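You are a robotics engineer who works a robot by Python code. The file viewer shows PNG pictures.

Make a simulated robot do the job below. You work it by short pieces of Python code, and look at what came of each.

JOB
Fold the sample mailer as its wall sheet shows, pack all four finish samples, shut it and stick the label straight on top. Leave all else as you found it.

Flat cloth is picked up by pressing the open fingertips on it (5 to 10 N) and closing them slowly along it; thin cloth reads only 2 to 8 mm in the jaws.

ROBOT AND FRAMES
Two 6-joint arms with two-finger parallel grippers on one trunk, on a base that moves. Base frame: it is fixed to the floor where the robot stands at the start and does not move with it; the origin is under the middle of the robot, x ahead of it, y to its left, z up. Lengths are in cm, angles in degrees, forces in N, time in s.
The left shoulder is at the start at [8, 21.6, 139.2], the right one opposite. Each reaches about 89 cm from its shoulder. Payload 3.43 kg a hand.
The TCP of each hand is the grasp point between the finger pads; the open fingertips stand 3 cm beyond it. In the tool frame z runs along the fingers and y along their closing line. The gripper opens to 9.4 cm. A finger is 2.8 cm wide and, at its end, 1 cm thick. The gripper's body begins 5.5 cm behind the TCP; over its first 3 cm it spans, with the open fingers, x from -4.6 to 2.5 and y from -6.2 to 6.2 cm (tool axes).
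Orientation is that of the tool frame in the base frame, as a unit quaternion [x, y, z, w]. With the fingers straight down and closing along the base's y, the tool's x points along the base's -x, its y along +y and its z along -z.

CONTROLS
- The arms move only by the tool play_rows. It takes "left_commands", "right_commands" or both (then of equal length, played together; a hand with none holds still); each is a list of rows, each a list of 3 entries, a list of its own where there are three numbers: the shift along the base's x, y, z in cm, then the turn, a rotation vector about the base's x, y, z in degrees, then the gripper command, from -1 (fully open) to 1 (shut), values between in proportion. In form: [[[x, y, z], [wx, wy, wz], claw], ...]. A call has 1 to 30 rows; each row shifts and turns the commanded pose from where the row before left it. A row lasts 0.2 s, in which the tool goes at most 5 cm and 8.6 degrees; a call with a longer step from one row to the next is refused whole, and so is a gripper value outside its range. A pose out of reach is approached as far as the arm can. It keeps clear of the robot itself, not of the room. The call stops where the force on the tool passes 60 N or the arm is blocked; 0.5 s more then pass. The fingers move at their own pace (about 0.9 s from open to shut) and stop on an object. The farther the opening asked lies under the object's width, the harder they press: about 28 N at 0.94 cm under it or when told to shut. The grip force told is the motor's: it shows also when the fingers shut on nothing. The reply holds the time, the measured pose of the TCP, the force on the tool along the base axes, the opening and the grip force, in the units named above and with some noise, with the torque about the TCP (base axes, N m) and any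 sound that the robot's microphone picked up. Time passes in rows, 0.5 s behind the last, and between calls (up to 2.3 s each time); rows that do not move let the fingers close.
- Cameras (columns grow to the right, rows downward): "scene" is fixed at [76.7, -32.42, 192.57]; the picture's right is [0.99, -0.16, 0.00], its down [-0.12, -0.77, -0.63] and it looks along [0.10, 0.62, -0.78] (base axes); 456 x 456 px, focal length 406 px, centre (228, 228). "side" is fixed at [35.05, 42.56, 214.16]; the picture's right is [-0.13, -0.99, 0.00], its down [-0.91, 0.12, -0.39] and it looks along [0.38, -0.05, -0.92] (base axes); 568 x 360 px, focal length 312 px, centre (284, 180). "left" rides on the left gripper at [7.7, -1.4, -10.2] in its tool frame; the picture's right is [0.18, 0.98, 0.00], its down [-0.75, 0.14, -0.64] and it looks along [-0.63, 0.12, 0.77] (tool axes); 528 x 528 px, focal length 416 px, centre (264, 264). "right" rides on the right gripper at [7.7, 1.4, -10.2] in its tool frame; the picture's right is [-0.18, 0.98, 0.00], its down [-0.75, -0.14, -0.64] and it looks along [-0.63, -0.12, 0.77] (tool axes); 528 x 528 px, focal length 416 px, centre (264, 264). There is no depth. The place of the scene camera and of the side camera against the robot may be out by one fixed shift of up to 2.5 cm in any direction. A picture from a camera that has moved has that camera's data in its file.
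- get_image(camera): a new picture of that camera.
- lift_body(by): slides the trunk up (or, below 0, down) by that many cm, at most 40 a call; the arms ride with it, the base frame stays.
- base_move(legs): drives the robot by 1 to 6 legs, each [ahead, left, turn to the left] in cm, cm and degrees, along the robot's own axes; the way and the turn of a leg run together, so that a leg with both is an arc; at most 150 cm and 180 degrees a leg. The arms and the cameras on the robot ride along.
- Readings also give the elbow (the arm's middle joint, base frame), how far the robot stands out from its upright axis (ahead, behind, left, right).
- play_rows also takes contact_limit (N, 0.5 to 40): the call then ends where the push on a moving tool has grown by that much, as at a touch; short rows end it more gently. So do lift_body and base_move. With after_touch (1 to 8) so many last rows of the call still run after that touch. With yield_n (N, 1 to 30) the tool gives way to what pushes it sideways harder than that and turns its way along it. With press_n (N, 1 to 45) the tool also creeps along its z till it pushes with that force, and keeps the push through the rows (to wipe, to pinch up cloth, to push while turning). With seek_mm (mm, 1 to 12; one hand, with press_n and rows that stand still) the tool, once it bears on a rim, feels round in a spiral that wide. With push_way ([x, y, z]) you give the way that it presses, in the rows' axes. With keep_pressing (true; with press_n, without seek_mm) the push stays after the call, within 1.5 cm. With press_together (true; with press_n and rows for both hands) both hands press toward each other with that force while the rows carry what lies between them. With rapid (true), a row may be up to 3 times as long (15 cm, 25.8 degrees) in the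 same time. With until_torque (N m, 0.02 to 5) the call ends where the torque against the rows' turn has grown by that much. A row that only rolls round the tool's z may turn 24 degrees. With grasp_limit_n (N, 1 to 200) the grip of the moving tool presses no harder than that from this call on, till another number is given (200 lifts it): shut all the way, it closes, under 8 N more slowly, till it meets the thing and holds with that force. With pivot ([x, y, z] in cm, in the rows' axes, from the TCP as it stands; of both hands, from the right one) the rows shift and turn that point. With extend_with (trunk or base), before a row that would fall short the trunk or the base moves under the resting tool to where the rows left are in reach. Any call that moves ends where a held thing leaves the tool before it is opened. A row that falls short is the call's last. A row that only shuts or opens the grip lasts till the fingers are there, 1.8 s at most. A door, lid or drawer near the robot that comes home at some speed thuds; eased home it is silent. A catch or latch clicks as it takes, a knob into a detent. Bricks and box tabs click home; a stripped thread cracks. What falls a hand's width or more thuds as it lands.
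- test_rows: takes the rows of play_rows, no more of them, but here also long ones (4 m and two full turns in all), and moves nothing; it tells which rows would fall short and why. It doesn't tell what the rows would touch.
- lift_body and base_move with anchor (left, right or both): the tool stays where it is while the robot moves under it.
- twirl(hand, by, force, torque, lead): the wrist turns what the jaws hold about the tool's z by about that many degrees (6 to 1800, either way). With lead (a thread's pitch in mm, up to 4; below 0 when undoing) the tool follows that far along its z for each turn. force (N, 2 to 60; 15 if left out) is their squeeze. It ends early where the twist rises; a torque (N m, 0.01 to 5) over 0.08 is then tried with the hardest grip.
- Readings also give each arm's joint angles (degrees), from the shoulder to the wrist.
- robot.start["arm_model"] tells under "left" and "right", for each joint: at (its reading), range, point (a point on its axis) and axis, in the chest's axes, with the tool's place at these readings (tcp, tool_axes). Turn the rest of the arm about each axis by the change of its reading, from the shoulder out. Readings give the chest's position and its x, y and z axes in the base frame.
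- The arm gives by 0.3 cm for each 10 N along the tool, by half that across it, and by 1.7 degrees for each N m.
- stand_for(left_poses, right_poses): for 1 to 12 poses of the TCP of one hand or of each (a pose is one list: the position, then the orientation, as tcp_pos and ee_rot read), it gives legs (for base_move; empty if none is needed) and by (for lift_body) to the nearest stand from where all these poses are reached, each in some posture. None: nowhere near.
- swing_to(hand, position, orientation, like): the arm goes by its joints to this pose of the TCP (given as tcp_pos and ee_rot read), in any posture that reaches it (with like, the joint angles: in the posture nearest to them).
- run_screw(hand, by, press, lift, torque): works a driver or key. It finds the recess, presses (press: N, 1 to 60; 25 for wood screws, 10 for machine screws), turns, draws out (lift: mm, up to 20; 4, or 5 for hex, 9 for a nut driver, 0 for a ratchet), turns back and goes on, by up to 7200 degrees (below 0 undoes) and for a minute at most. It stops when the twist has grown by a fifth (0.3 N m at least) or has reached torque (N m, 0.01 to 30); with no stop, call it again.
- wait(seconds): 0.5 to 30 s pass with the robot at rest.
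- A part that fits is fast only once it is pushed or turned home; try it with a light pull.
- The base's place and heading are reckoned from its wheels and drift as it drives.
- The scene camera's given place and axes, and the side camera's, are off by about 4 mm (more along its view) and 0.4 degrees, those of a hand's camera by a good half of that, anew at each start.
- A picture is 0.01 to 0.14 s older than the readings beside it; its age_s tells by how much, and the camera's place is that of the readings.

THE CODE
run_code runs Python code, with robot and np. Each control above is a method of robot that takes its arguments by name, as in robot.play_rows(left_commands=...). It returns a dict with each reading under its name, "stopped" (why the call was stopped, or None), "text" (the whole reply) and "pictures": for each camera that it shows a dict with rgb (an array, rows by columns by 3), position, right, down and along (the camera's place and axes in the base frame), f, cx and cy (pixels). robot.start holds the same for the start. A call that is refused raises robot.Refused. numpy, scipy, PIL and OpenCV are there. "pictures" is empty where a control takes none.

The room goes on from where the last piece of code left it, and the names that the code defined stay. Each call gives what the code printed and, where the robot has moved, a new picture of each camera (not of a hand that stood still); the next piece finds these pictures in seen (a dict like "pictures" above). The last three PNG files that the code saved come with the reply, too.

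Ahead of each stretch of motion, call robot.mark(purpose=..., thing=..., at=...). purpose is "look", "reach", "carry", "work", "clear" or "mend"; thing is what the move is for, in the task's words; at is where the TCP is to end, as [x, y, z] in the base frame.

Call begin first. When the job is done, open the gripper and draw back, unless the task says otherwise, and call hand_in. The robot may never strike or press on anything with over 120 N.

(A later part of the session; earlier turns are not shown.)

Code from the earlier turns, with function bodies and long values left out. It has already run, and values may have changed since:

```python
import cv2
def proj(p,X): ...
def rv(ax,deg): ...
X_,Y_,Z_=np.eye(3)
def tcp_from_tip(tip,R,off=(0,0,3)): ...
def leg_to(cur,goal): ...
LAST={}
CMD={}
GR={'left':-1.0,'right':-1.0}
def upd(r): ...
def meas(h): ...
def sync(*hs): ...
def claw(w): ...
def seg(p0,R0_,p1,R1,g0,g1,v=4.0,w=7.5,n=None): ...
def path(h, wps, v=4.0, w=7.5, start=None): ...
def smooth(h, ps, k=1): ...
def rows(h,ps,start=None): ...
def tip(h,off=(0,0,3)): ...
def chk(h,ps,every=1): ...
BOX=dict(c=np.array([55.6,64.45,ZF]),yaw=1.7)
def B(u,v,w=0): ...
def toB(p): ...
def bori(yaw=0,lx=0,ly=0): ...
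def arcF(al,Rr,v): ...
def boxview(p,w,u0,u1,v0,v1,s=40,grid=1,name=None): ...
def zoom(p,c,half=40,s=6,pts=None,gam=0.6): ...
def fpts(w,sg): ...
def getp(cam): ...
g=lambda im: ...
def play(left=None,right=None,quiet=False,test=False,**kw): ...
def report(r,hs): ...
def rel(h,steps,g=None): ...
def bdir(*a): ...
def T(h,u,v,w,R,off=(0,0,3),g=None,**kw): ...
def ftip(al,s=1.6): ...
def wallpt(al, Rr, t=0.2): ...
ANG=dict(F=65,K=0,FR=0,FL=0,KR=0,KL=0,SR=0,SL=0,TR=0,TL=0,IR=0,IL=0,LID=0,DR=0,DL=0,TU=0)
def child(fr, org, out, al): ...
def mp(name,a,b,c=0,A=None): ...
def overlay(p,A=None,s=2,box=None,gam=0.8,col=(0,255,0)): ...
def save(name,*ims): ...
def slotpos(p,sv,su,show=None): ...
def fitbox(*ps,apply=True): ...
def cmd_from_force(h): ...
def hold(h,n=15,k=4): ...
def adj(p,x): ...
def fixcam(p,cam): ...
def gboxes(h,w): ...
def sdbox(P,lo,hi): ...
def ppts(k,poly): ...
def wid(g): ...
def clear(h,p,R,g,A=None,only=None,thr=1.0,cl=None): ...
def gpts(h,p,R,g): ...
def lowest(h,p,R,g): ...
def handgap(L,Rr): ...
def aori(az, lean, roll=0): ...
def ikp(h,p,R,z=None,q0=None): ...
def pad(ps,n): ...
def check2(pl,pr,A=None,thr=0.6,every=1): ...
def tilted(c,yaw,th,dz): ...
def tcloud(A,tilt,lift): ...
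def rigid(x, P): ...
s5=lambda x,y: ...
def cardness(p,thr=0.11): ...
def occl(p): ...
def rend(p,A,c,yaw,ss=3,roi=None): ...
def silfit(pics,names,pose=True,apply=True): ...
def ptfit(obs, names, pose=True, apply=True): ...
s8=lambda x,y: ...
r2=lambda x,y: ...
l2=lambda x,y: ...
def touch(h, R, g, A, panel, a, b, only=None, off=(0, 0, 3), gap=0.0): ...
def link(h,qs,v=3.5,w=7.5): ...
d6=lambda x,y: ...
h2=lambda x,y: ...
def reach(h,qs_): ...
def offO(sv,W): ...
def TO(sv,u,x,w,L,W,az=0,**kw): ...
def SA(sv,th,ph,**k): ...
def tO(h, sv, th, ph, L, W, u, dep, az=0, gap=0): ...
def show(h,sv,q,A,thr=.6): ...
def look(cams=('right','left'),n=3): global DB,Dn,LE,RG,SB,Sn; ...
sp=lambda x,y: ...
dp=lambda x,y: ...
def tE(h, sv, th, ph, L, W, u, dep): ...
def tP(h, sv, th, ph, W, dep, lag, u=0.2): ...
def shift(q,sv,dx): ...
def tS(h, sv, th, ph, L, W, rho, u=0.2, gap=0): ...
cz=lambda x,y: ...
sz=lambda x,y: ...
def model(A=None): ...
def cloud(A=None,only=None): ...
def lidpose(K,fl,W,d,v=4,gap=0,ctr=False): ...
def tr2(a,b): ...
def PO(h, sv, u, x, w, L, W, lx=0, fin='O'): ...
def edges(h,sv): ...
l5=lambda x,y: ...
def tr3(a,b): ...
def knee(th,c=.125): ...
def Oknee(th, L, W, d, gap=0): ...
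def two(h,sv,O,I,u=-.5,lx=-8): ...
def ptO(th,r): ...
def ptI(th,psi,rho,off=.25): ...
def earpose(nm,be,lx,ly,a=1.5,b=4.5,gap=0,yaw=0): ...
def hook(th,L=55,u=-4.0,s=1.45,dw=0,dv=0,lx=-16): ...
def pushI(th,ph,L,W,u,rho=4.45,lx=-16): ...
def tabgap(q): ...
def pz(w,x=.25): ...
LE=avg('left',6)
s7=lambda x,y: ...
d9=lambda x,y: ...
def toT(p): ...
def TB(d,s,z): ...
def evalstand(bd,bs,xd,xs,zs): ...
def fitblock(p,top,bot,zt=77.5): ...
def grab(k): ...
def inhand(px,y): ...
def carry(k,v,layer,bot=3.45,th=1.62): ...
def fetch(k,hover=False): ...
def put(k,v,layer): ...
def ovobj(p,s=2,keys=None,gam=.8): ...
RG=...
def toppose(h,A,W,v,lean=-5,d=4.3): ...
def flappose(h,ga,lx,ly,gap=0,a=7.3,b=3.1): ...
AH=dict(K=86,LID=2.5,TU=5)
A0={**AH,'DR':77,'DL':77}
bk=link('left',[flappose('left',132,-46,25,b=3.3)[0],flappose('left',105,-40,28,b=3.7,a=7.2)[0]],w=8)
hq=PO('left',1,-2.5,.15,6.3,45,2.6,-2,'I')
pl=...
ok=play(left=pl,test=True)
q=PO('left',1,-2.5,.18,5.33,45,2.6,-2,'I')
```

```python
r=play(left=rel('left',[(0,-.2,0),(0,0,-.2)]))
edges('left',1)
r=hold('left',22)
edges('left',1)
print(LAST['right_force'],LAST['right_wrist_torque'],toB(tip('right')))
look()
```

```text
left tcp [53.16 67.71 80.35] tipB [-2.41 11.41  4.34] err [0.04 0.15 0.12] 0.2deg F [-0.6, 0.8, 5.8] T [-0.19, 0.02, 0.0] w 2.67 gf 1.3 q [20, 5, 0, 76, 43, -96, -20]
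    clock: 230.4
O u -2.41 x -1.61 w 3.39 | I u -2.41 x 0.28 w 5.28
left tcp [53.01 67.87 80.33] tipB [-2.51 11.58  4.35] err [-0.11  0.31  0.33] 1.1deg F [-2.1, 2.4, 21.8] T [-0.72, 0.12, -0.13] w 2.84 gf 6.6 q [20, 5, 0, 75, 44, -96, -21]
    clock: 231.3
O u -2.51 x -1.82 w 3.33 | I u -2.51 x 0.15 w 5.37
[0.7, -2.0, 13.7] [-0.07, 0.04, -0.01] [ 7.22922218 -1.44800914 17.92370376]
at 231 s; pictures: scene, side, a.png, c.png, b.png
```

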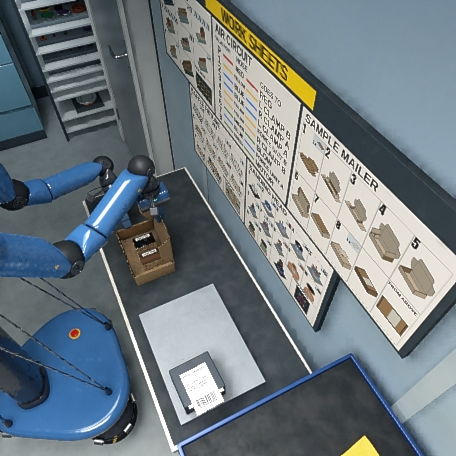

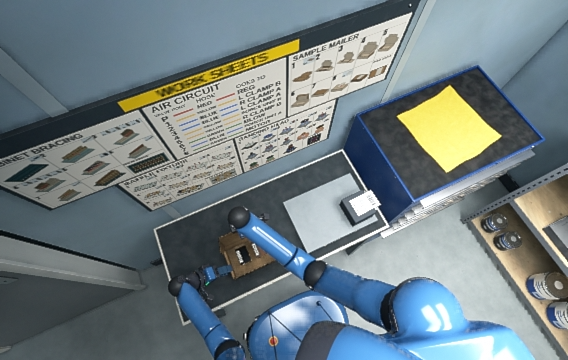

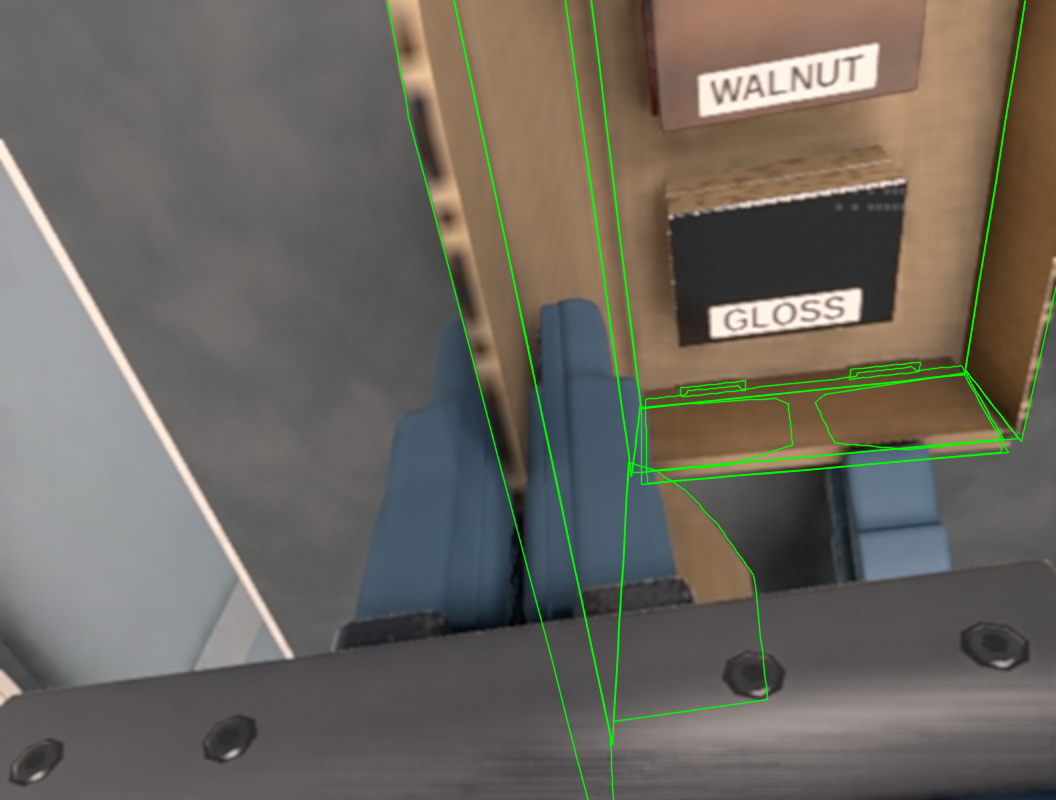

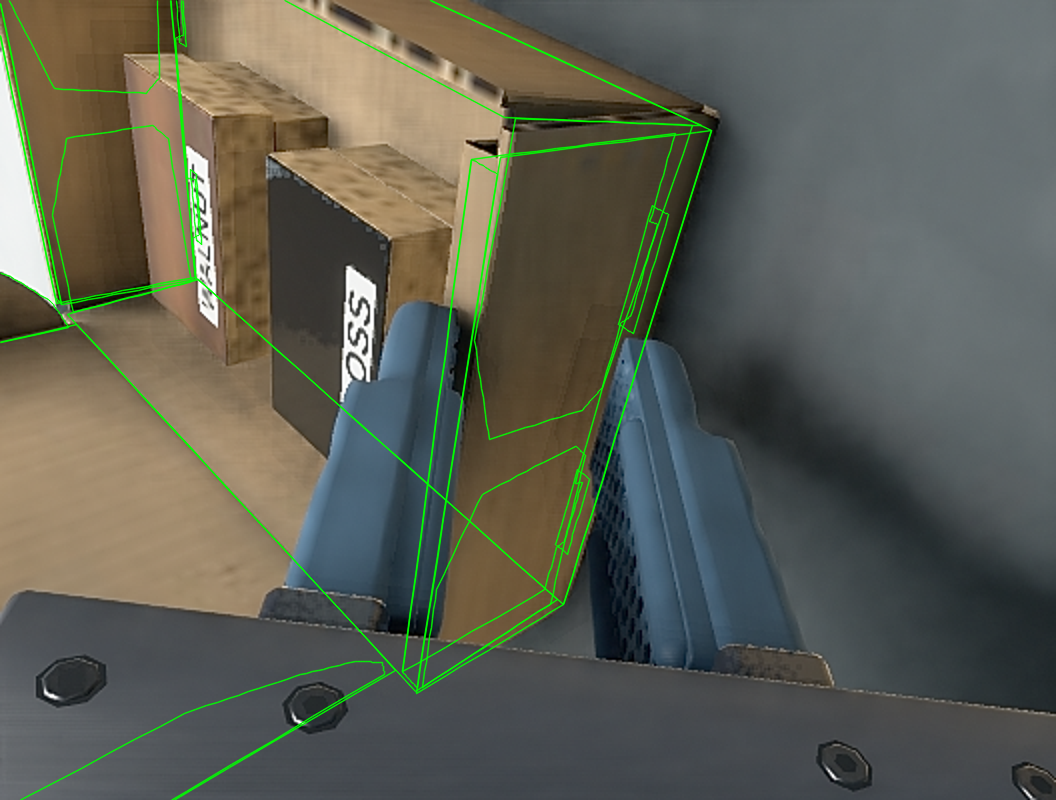

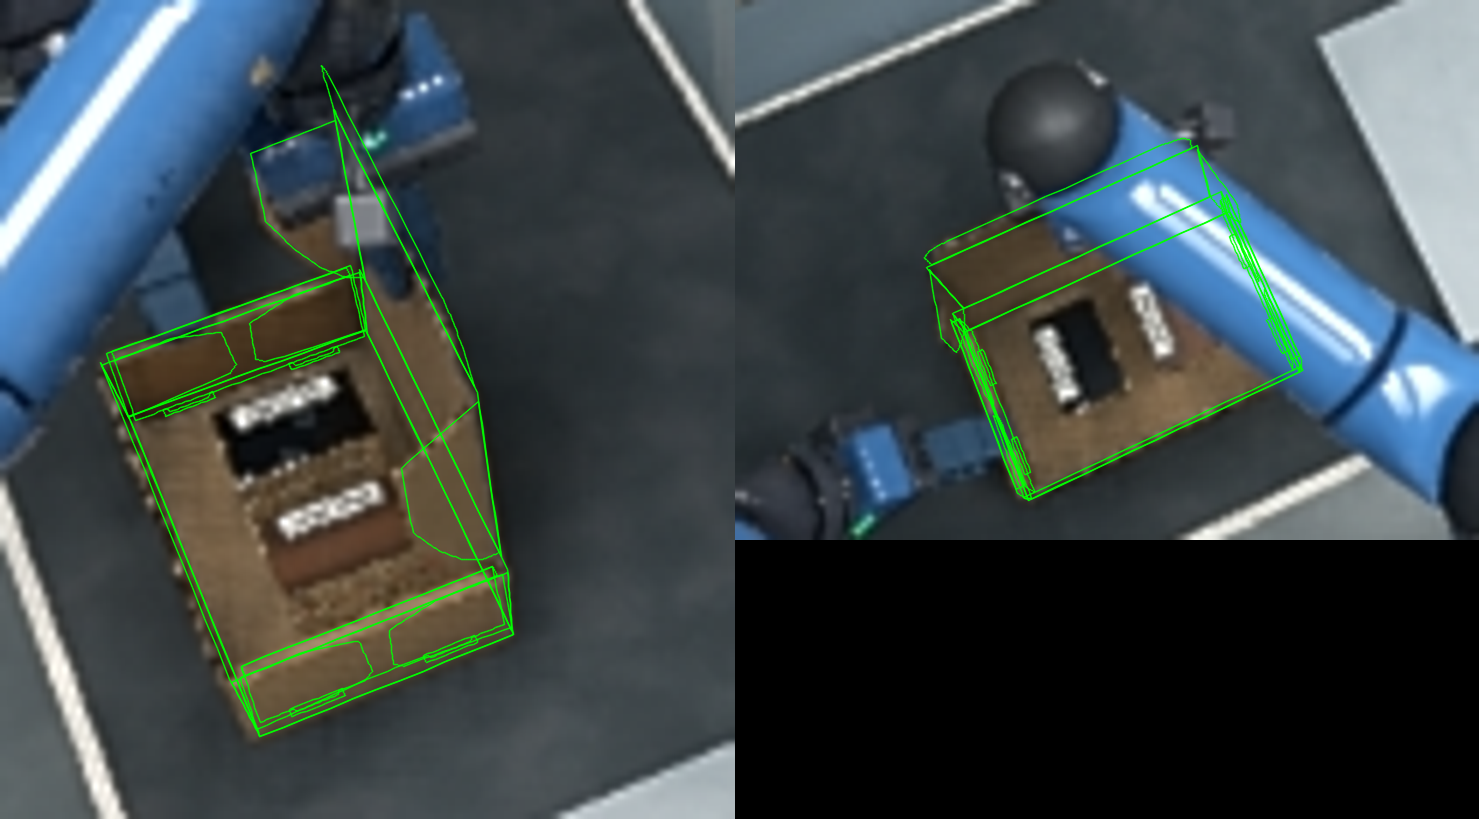

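```python
p,R=meas('left');W=LAST['left_width']
box=(395,195,495,275);s=10
im=overlay(RG,s=s,box=box,gam=.7)
for y,z,c in[(W/2,3,(255,0,0)),(W/2+.6,3,(255,255,0)),(W/2+1.05,2.2,(255,0,255)),(W/2+1.05,.8,(0,255,255))]:
    Q=np.array([p+R@[x,-y,z] for x in(-1.3,1.3)]);print(toB(Q[0]).round(2),toB(Q[1]).round(2))
    uv=(proj(RG,Q)-box[:2])*s;cv2.polylines(im,[uv.round().astype(np.int32)],False,c,1,cv2.LINE_AA)
save('a.png',im);save('b.png',overlay(RG,False,s=s,box=box,gam=.7));print(toB(RG['position']))
```

```text
[-1.21 10.62  5.4 ] [-3.81 10.57  5.34]
[-1.21 10.21  5.84] [-3.81 10.15  5.77]
[-1.24 10.47  6.71] [-3.84 10.41  6.65]
[-1.29 11.48  7.69] [-3.89 11.42  7.62]
[ 4.56042642 -9.27844326 30.87      ]
at 231 s; pictures: a.png, b.png
```

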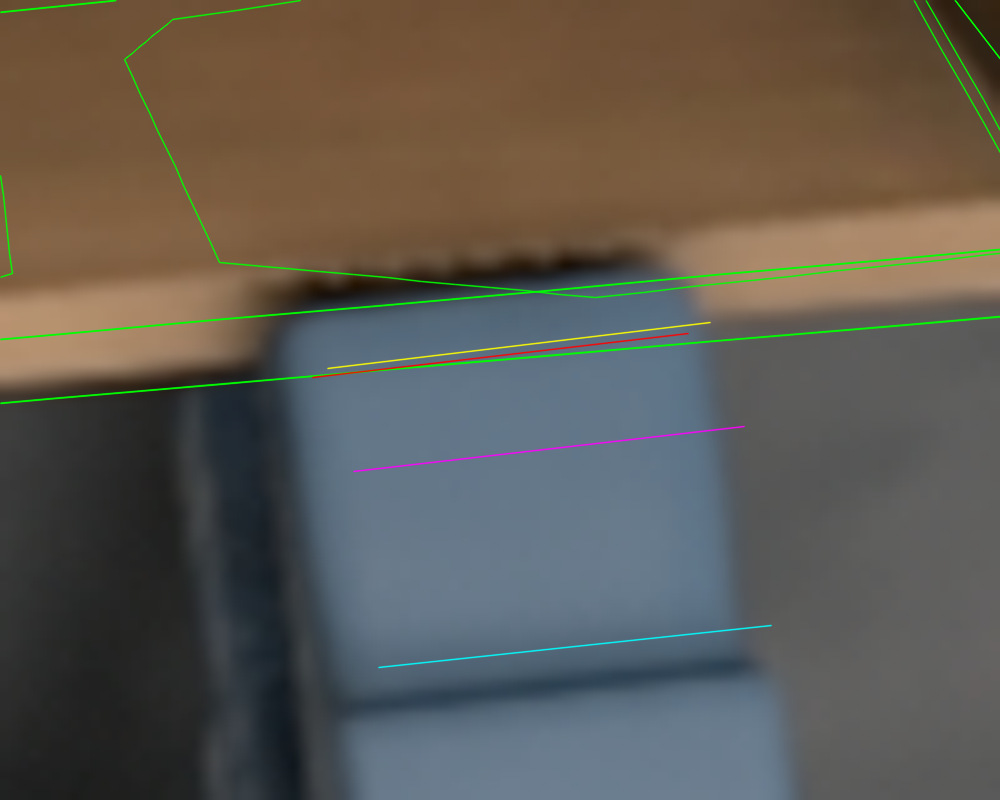

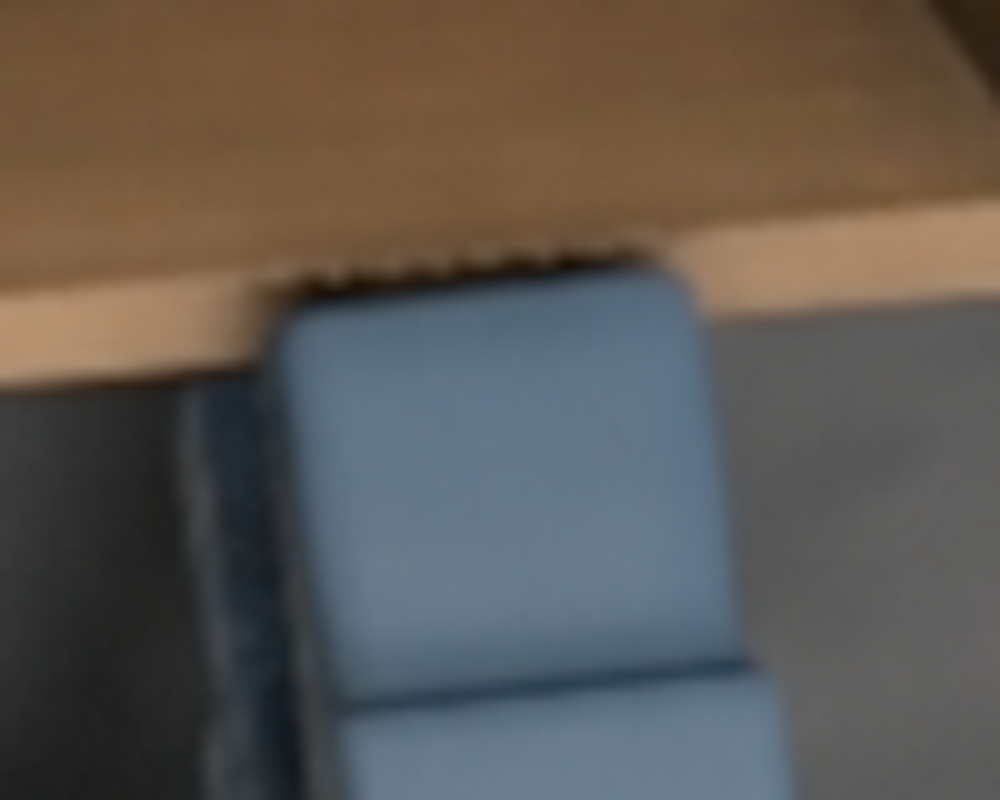

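```python
box=(175,110,285,230);s=8
im=overlay(LE,s=s,box=box,gam=.55)
for x in(-1.4,1.4):
    Q=np.array([p+R@[x,-y,z] for y,z in[(W/2,-2),(W/2,3),(W/2+.6,3),(W/2+1.05,2.2),(W/2+1.05,.8),(W/2+1.45,.8),(W/2+1.45,-2)]])
    uv=(proj(LE,Q)-box[:2])*s;cv2.polylines(im,[uv.round().astype(np.int32)],False,(255,0,0) if x>0 else (255,255,0),1,cv2.LINE_AA)
save('a.png',im,overlay(LE,False,s=s,box=box,gam=.55))
```

```text
at 231 s; pictures: a.png
```

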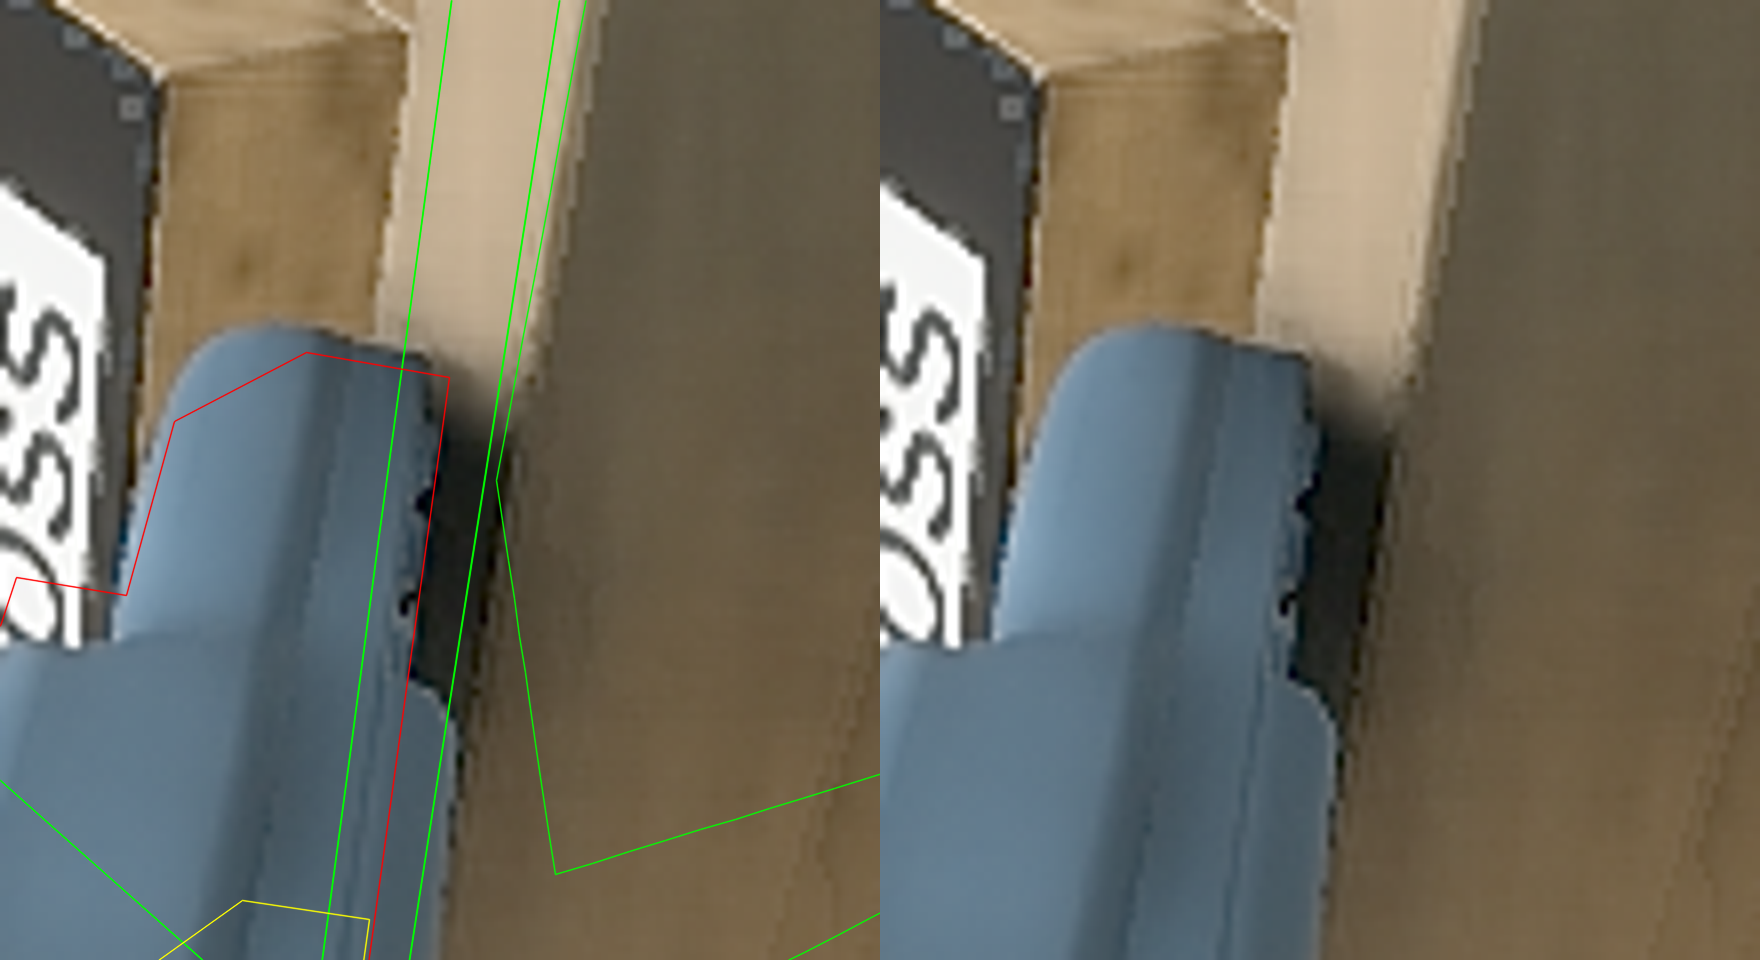

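```python
TL=3.2
def lidpts(K,al,tau):
    k,a,t=np.radians([K,al,al-tau]);H=np.array([6.55+5.15*np.cos(k),-.125+5.15*np.sin(k)]);C=H+12.8*np.array([-np.cos(a),np.sin(a)])
    return H,C,np.array([-np.cos(t),np.sin(t)]),np.array([np.sin(t),np.cos(t)])
def AA(K,al,tau): return {'K':K,'LID':180-K-al,'TU':tau}
VV=-1.45
def pinchpose(K,al,tau,rho,g=1.0,dz=0):
    H,C,e,n=lidpts(K,al,tau);R=bori(90,-(90-al+tau),0);P=C+rho*e
    return tcp_from_tip(B(P[0],VV,P[1]+dz),R,(0,0,TL)),R,g
def pushpose(K,al,tau,rho,lean,W):
    H,C,e,n=lidpts(K,al,tau);R=bori(90,-lean,0);psi=90-al+tau-lean
    y=0 if psi<=90 else .6;P=C+(rho-y)*e+.125*n
    return tcp_from_tip(B(P[0],VV,P[1]),R,(0,-W/2-y,TL)),R,claw(W)
print(lidpts(86,91.5,5)[:2],mp('TU',0,0),toB(tip('right',(0,0,TL))))
print('lid frame check',mp('TU',0,4.65,0,AA(88,40,90)),lidpts(88,40,90)[1]+4.65*lidpts(88,40,90)[2])
for tau in(5,30,55,78):
    q=pinchpose(87,90,tau,2.7);print(tau,toB(q[0]).round(2),ikp('right',q[0],q[1]),handgap((*CMD['left'],GR['left']),q))
LP=[(88,89,79,80,1.0),(89,86,80,80,2.4),(90,82,81,80,3.6),(90,75,83,78,4.5),(90,65,86,73,4.5),(89,55,89,66,4.5),(88,45,92,58,4.5),(87,36,95,51,4.5),(86,28,98,47,4.5),(86,21,99,45,4.5),(86,13,93,45,4.5)]
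q0=None
for K,al,tau,le,W in LP:
    q=pushpose(K,al,tau,2.7,le,W);A=AA(K,al,tau);A.update(DR=86,DL=86) if al<50 else None
    H,C,e,n=lidpts(K,al,tau)
    print(al,tau,'C',C.round(1),'tip',(C+4.65*e).round(2),'pad',toB(q[0]+q[1]@[0,-W/2,TL])[[0,2]].round(2),'low',toB(q[0]+q[1]@[0,W/2,TL])[[0,2]].round(1),ikp('right',q[0],q[1]),[c for c in clear('right',*q,A=A,thr=1.3) if not(c[1] in('TU','LID') and c[2] in('fm','fm2'))][:3],lowest('right',*q)['fp'])
```

```text
(array([6.90924584, 5.01245486]), array([ 7.24431078, 17.80806862])) [ 7.24431078  0.         17.80806862] [ 7.2483118  -1.44843988 17.72461735]
lid frame check [-6.06459885  0.          9.6874375 ] [-6.06459885  9.6874375 ]
5 [ 6.31 -1.45 23.7 ] m6 [-31, 28, 85, -3, -109, -60] 15.0
30 [ 3.87 -1.45 22.93] m24 [-39, 13, 102, -18, -91, -55] 14.3
55 [ 1.99 -1.45 21.2 ] m44 [-48, 1, 103, -41, -66, -38] 11.0
78 [ 1.05 -1.45 19.04] m54 [-53, -3, 90, -78, -53, -5] 9.7
89 79 C [ 6.5 17.8] tip [ 1.93 18.63] pad [ 3.87 18.41] low [ 3.7 17.4] m53 [-54, -3, 88, -82, -53, 0] [(0.75, 'TU', 'fp'), (0.87, 'TU', 'fp2')] 16.4
86 80 C [ 5.7 17.8] tip [ 1.12 18.28] pad [ 3.07 18.2 ] low [ 2.7 15.8] m52 [-55, -4, 87, -83, -54, 2] [] 14.8
82 81 C [ 4.8 17.7] tip [ 0.12 17.78] pad [ 2.07 17.87] low [ 1.4 14.3] m50 [-57, -5, 86, -84, -56, 4] [] 13.3
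75 83 C [ 3.2 17.4] tip [-1.37 16.74] pad [ 0.55 17.14] low [-0.4 12.7] m48 [-59, -6, 86, -82, -58, 4] [] 11.7
65 86 C [ 1.1 16.6] tip [-3.2  14.96] pad [-1.42 15.77] low [-2.7 11.5] m45 [-62, -7, 89, -75, -61, 0] [] 10.5
55 89 C [-0.7 15.5] tip [-4.56 12.91] pad [-3.01 14.1 ] low [-4.8 10. ] m44 [-63, -8, 92, -66, -63, -5] [] 9.1
45 92 C [-2.3 14.1] tip [-5.49 10.67] pad [-4.25 12.18] low [-6.6  8.4] m44 [-63, -9, 94, -57, -65, -11] [] 7.6
36 95 C [-3.5 12.5] tip [-5.93  8.56] pad [-5.1  10.34] low [-7.9  6.8] m45 [-62, -8, 95, -48, -67, -16] [] 6.2
28 98 C [-4.4 11. ] tip [-5.98  6.65] pad [-5.64  8.65] low [-8.7  5.4] m46 [-61, -8, 94, -44, -67, -18] [] 4.7
21 99 C [-5.   9.6] tip [-6.01  5.05] pad [-6.02  7.15] low [-9.2  4. ] m46 [-61, -8, 92, -43, -66, -18] [] 3.4
13 93 C [-5.6  7.9] tip [-6.37  3.31] pad [-6.47  5.42] low [-9.7  2.2] m45 [-62, -7, 89, -44, -64, -15] [(0.6, 'F', 'fm')] 1.6
at 231 s; pictures: none, as the robot has not moved
```

```python
pm,Rm=meas('right');R0=CMD['right'][1]
CMD['right']=(pm-np.array([0,0,.04*LAST['right_force'][2]]),R0)
q1=pinchpose(86,91,4,2.7);print(toB(q1[0]),toB(pm))
robot.mark(purpose='reach',thing='mailer: tuck flap, by its edge',at=[float(x) for x in q1[0]])
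g=claw(1.5)
ps=[(pm,R0,1.0),(pm,R0,g)]+path('right',[(q1[0],q1[1],g)],v=1.5,start=(pm,R0,g))+[(q1[0],q1[1],1.0)]
r=play(right=ps)
print(LAST['left_force'])
look()
```

```text
[ 6.8238545  -1.45       23.70241961] [ 6.9428779  -1.44154815 20.91      ]
right tcp [66.81 56.3  97.43] tipB [ 7.14 -1.51 20.53] err [ 0.17  0.   -0.17] 0.2deg F [0.1, -0.4, 3.2] T [-0.07, 0.06, -0.03] w 0.18 gf 27.8 q [-30, 29, 0, 83, -2, -110, -60]
    clock: 234.2
[-3.7, 2.2, 20.7]
at 234 s; pictures: scene, right, side, a.png, c.png, b.png
```

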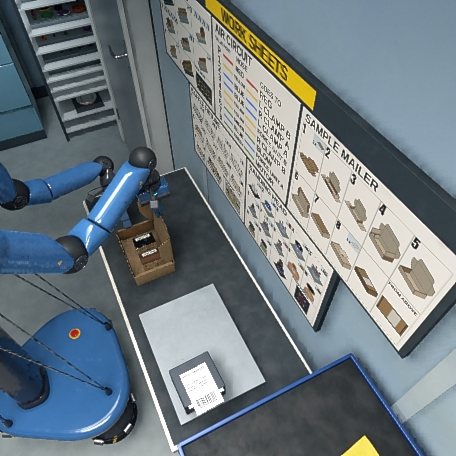

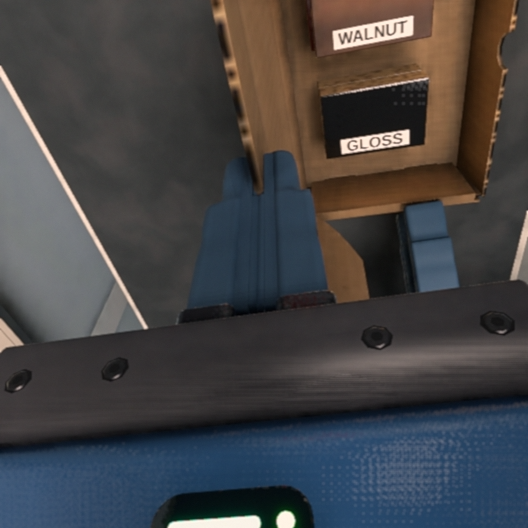

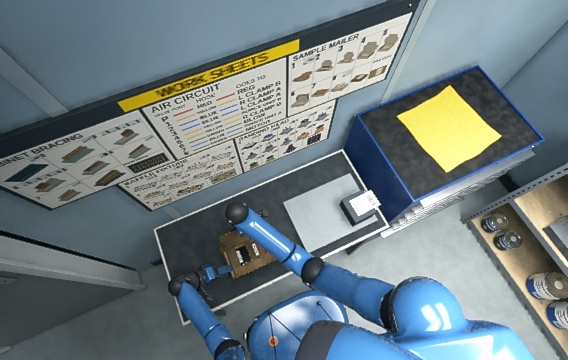

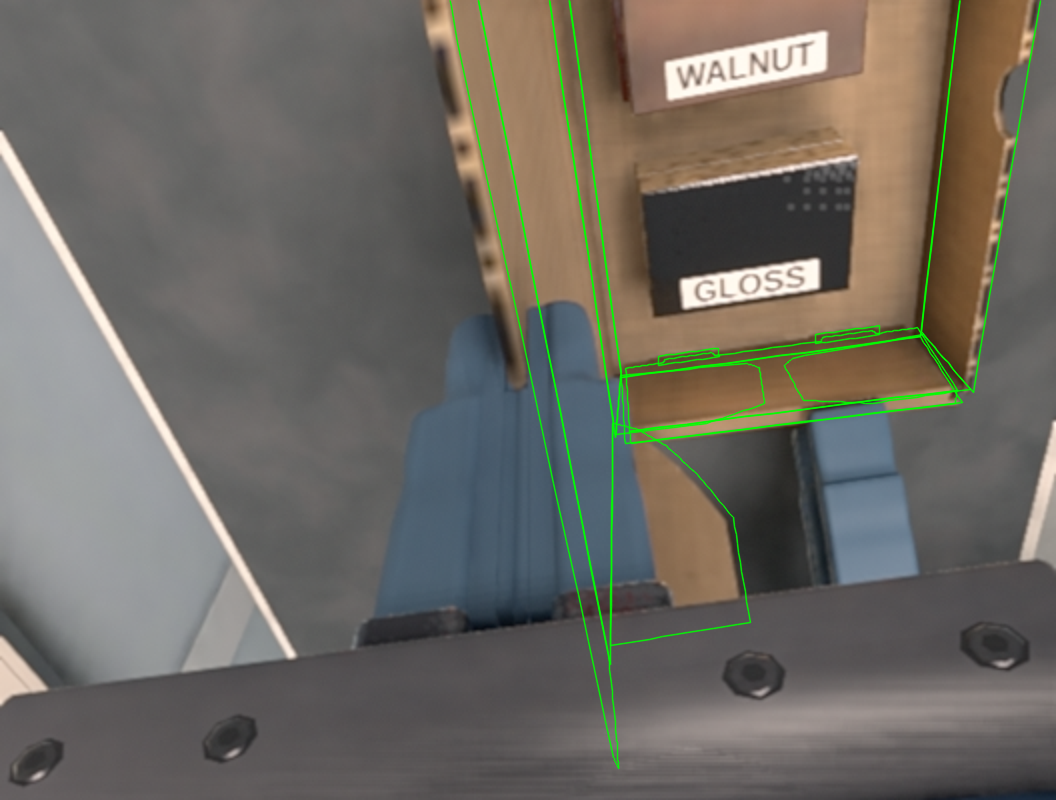

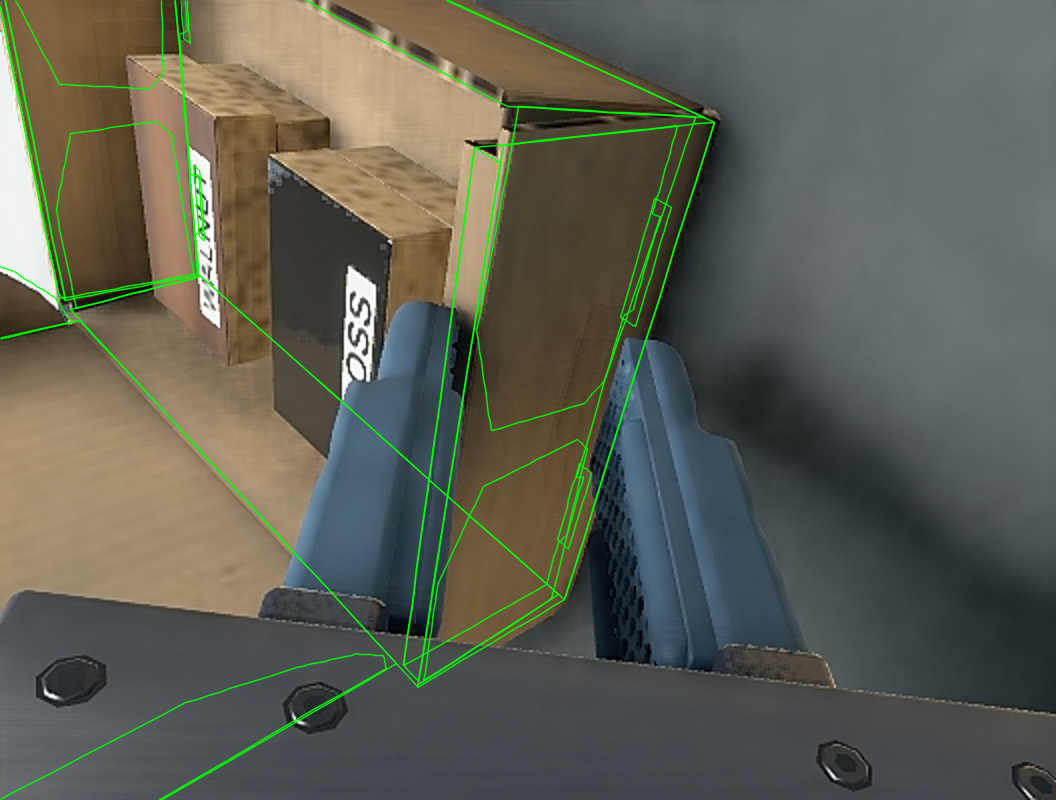

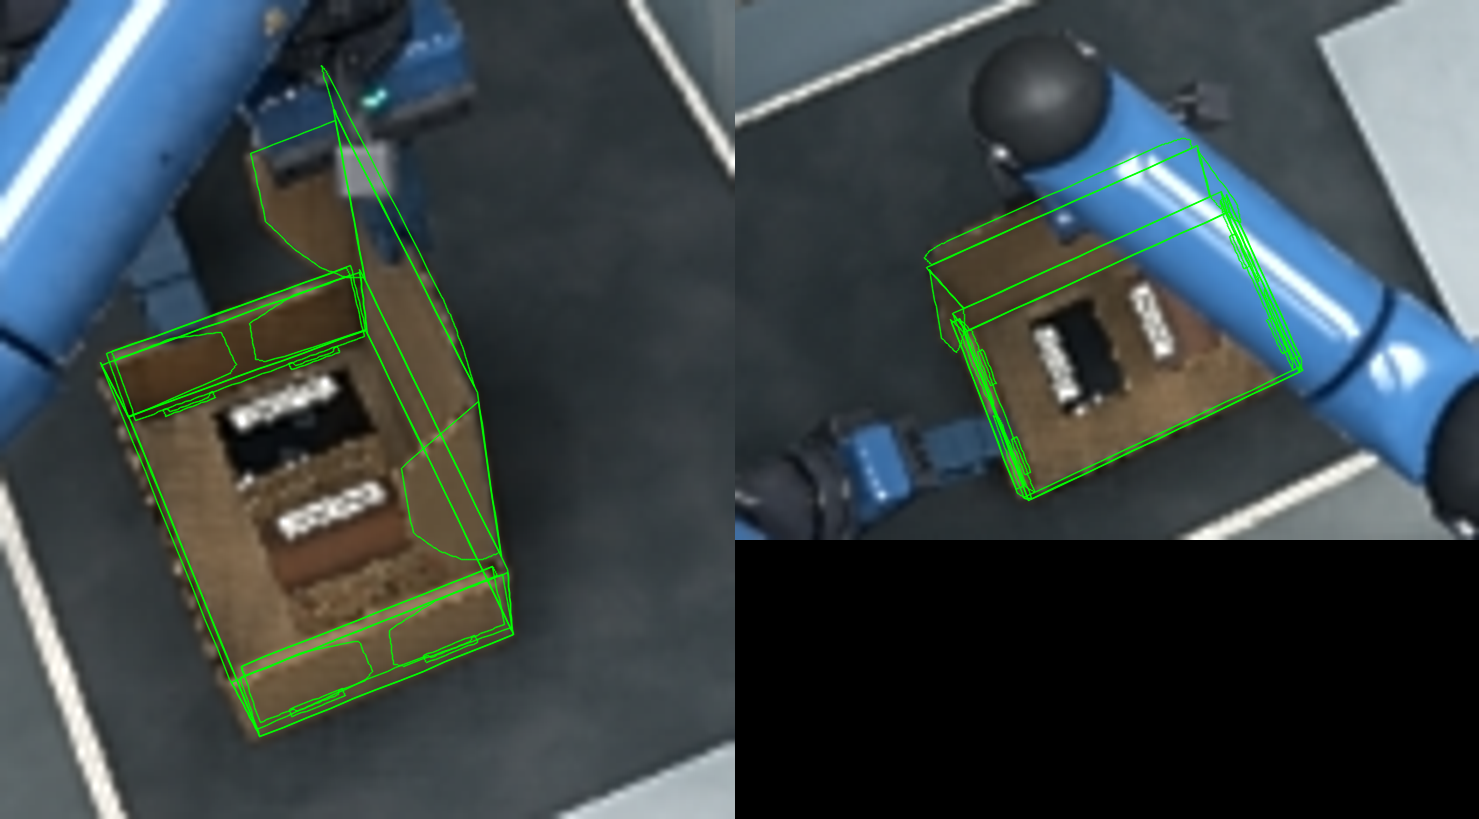

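```python
p,R=meas('right');box=(215,135,305,215);s=10
im=overlay(RG,False,s=s,box=box,gam=.55)
im2=im.copy()
for z,c in[(3.2,(255,0,0)),(2,(255,255,0)),(1,(0,255,0)),(0,(0,255,255))]:
    Q=np.array([p+R@[1.4,y,z] for y in(-1.2,1.2)]);uv=(proj(RG,Q)-box[:2])*s;cv2.polylines(im2,[uv.round().astype(np.int32)],False,c,1,cv2.LINE_AA)
save('a.png',im,im2)
```

```text
at 234 s; pictures: a.png
```

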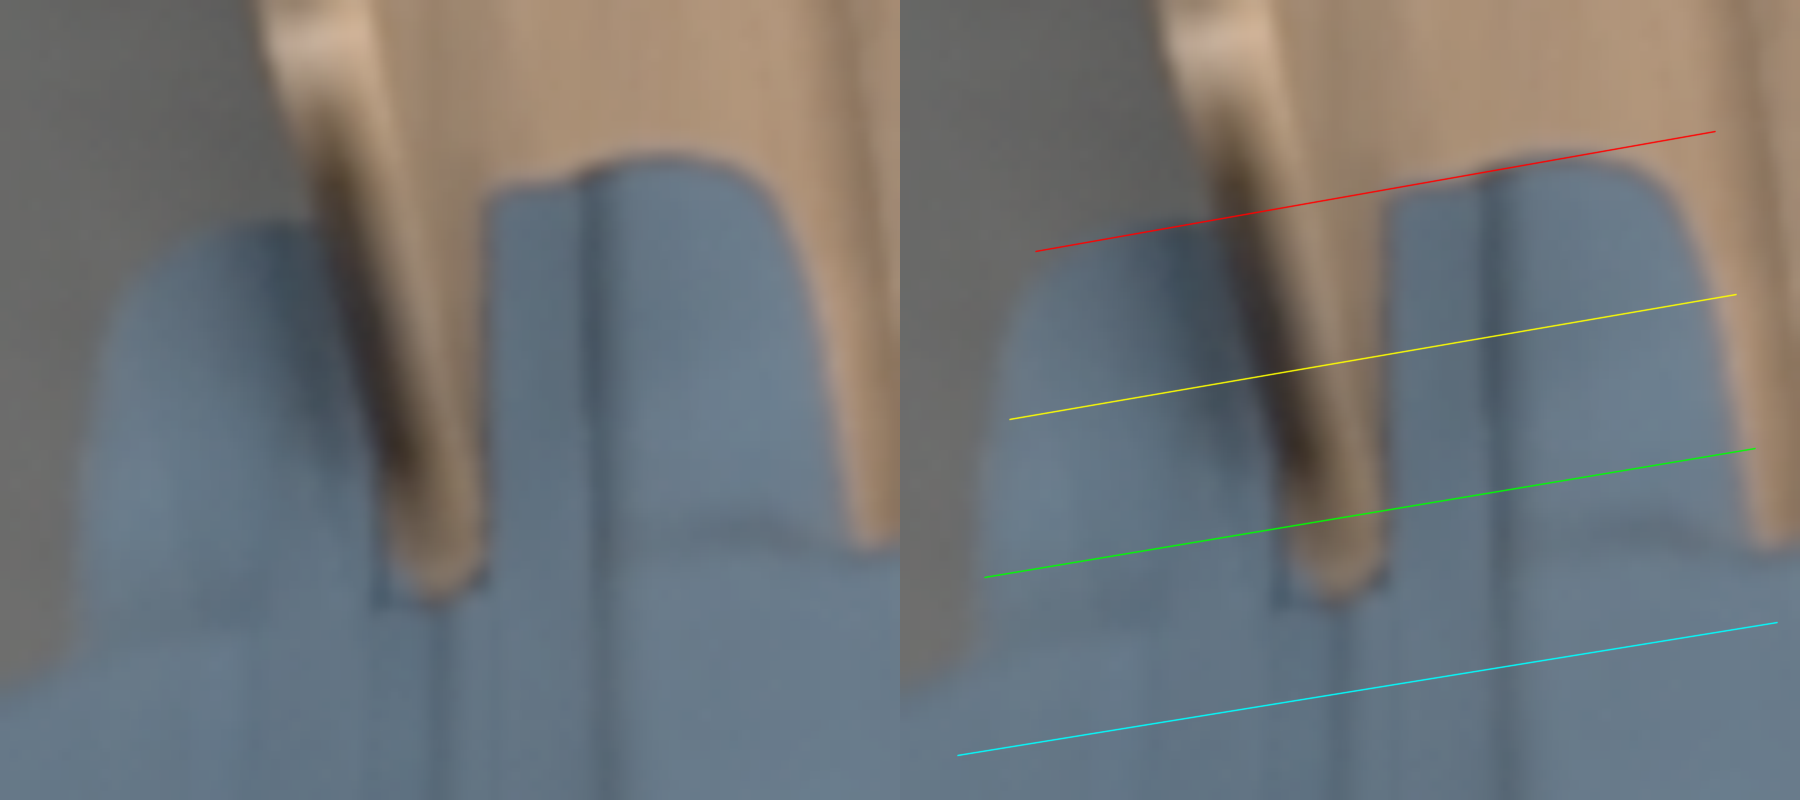

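```python
RHO=2.5
r=hold('left',29,k=3);edges('left',1)
qs=[pinchpose(87,90.5,t,RHO,dz=.12) for t in np.linspace(5.5,45.5,7)[1:]]
qe=pinchpose(88,89,79,RHO)
robot.mark(purpose='work',thing='mailer: fold the tuck flap',at=[float(x) for x in qe[0]])
print(play(right=qs,test=True))
r=play(right=qs)
print(LAST['left_force'],rv(Z_,-BOX['yaw'])@np.array(LAST['right_force']),rv(Z_,-BOX['yaw'])@np.array(LAST['right_wrist_torque']))
ANG.update(AA(87,90.5,45));look()
```

```text
left tcp [53.14 67.79 80.09] tipB [-2.41 11.44  4.13] err [0.02 0.23 0.39] 1.7deg F [-4.5, 1.0, 25.9] T [-0.92, 0.07, -0.17] w 2.94 gf 9.0 q [20, 6, 0, 74, 44, -96, -22]
    clock: 235.3
O u -2.41 x -1.70 w 3.06 | I u -2.42 x 0.32 w 5.20
True
Traceback (most recent call last):
  File "code141", line 7, in <module>
    r=play(right=qs)
  File "code21", line 13, in play
    r=upd(robot.play_rows(**{h+'_commands':rows(h,d[h][i:i+30]) for h in d},**kw))
          ~~~~~~~~~~~~~~~^^^^^^^^^^^^^^^^^^^^^^^^^^^^^^^^^^^^^^^^^^^^^^^^^^^^^^^^
Refused: row 1 steps farther than a row can; nothing moved
at 235 s; pictures: scene, side
```

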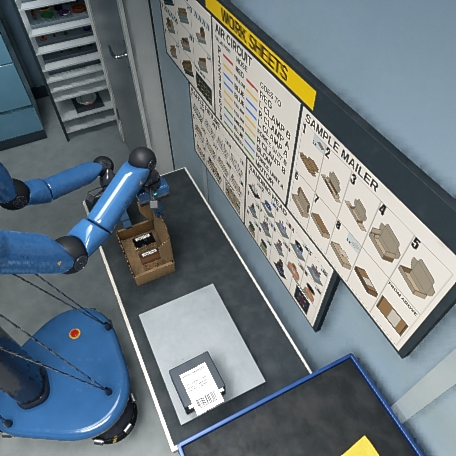

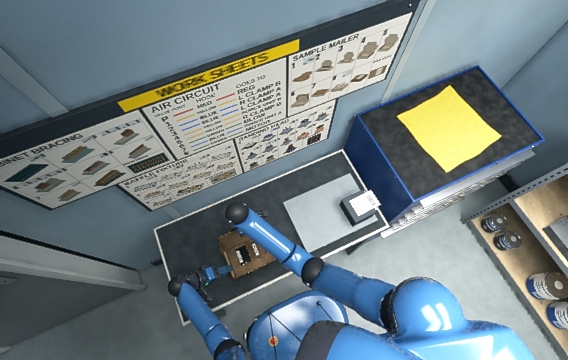

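```python
look()
save('c.png',overlay(LE,s=8,box=(175,110,285,230),gam=.55),overlay(RG,s=10,box=(380,175,470,255),gam=.7))
r=upd(robot.get_image(camera='left'));edges('left',1);print(LAST['left_force'],LAST['right_force'])
```

```text
O u -2.41 x -1.70 w 3.06 | I u -2.42 x 0.32 w 5.20
[-4.5, 1.0, 25.9] [0.5, -0.1, 2.5]
at 235 s; pictures: a.png, b.png, c.png
```

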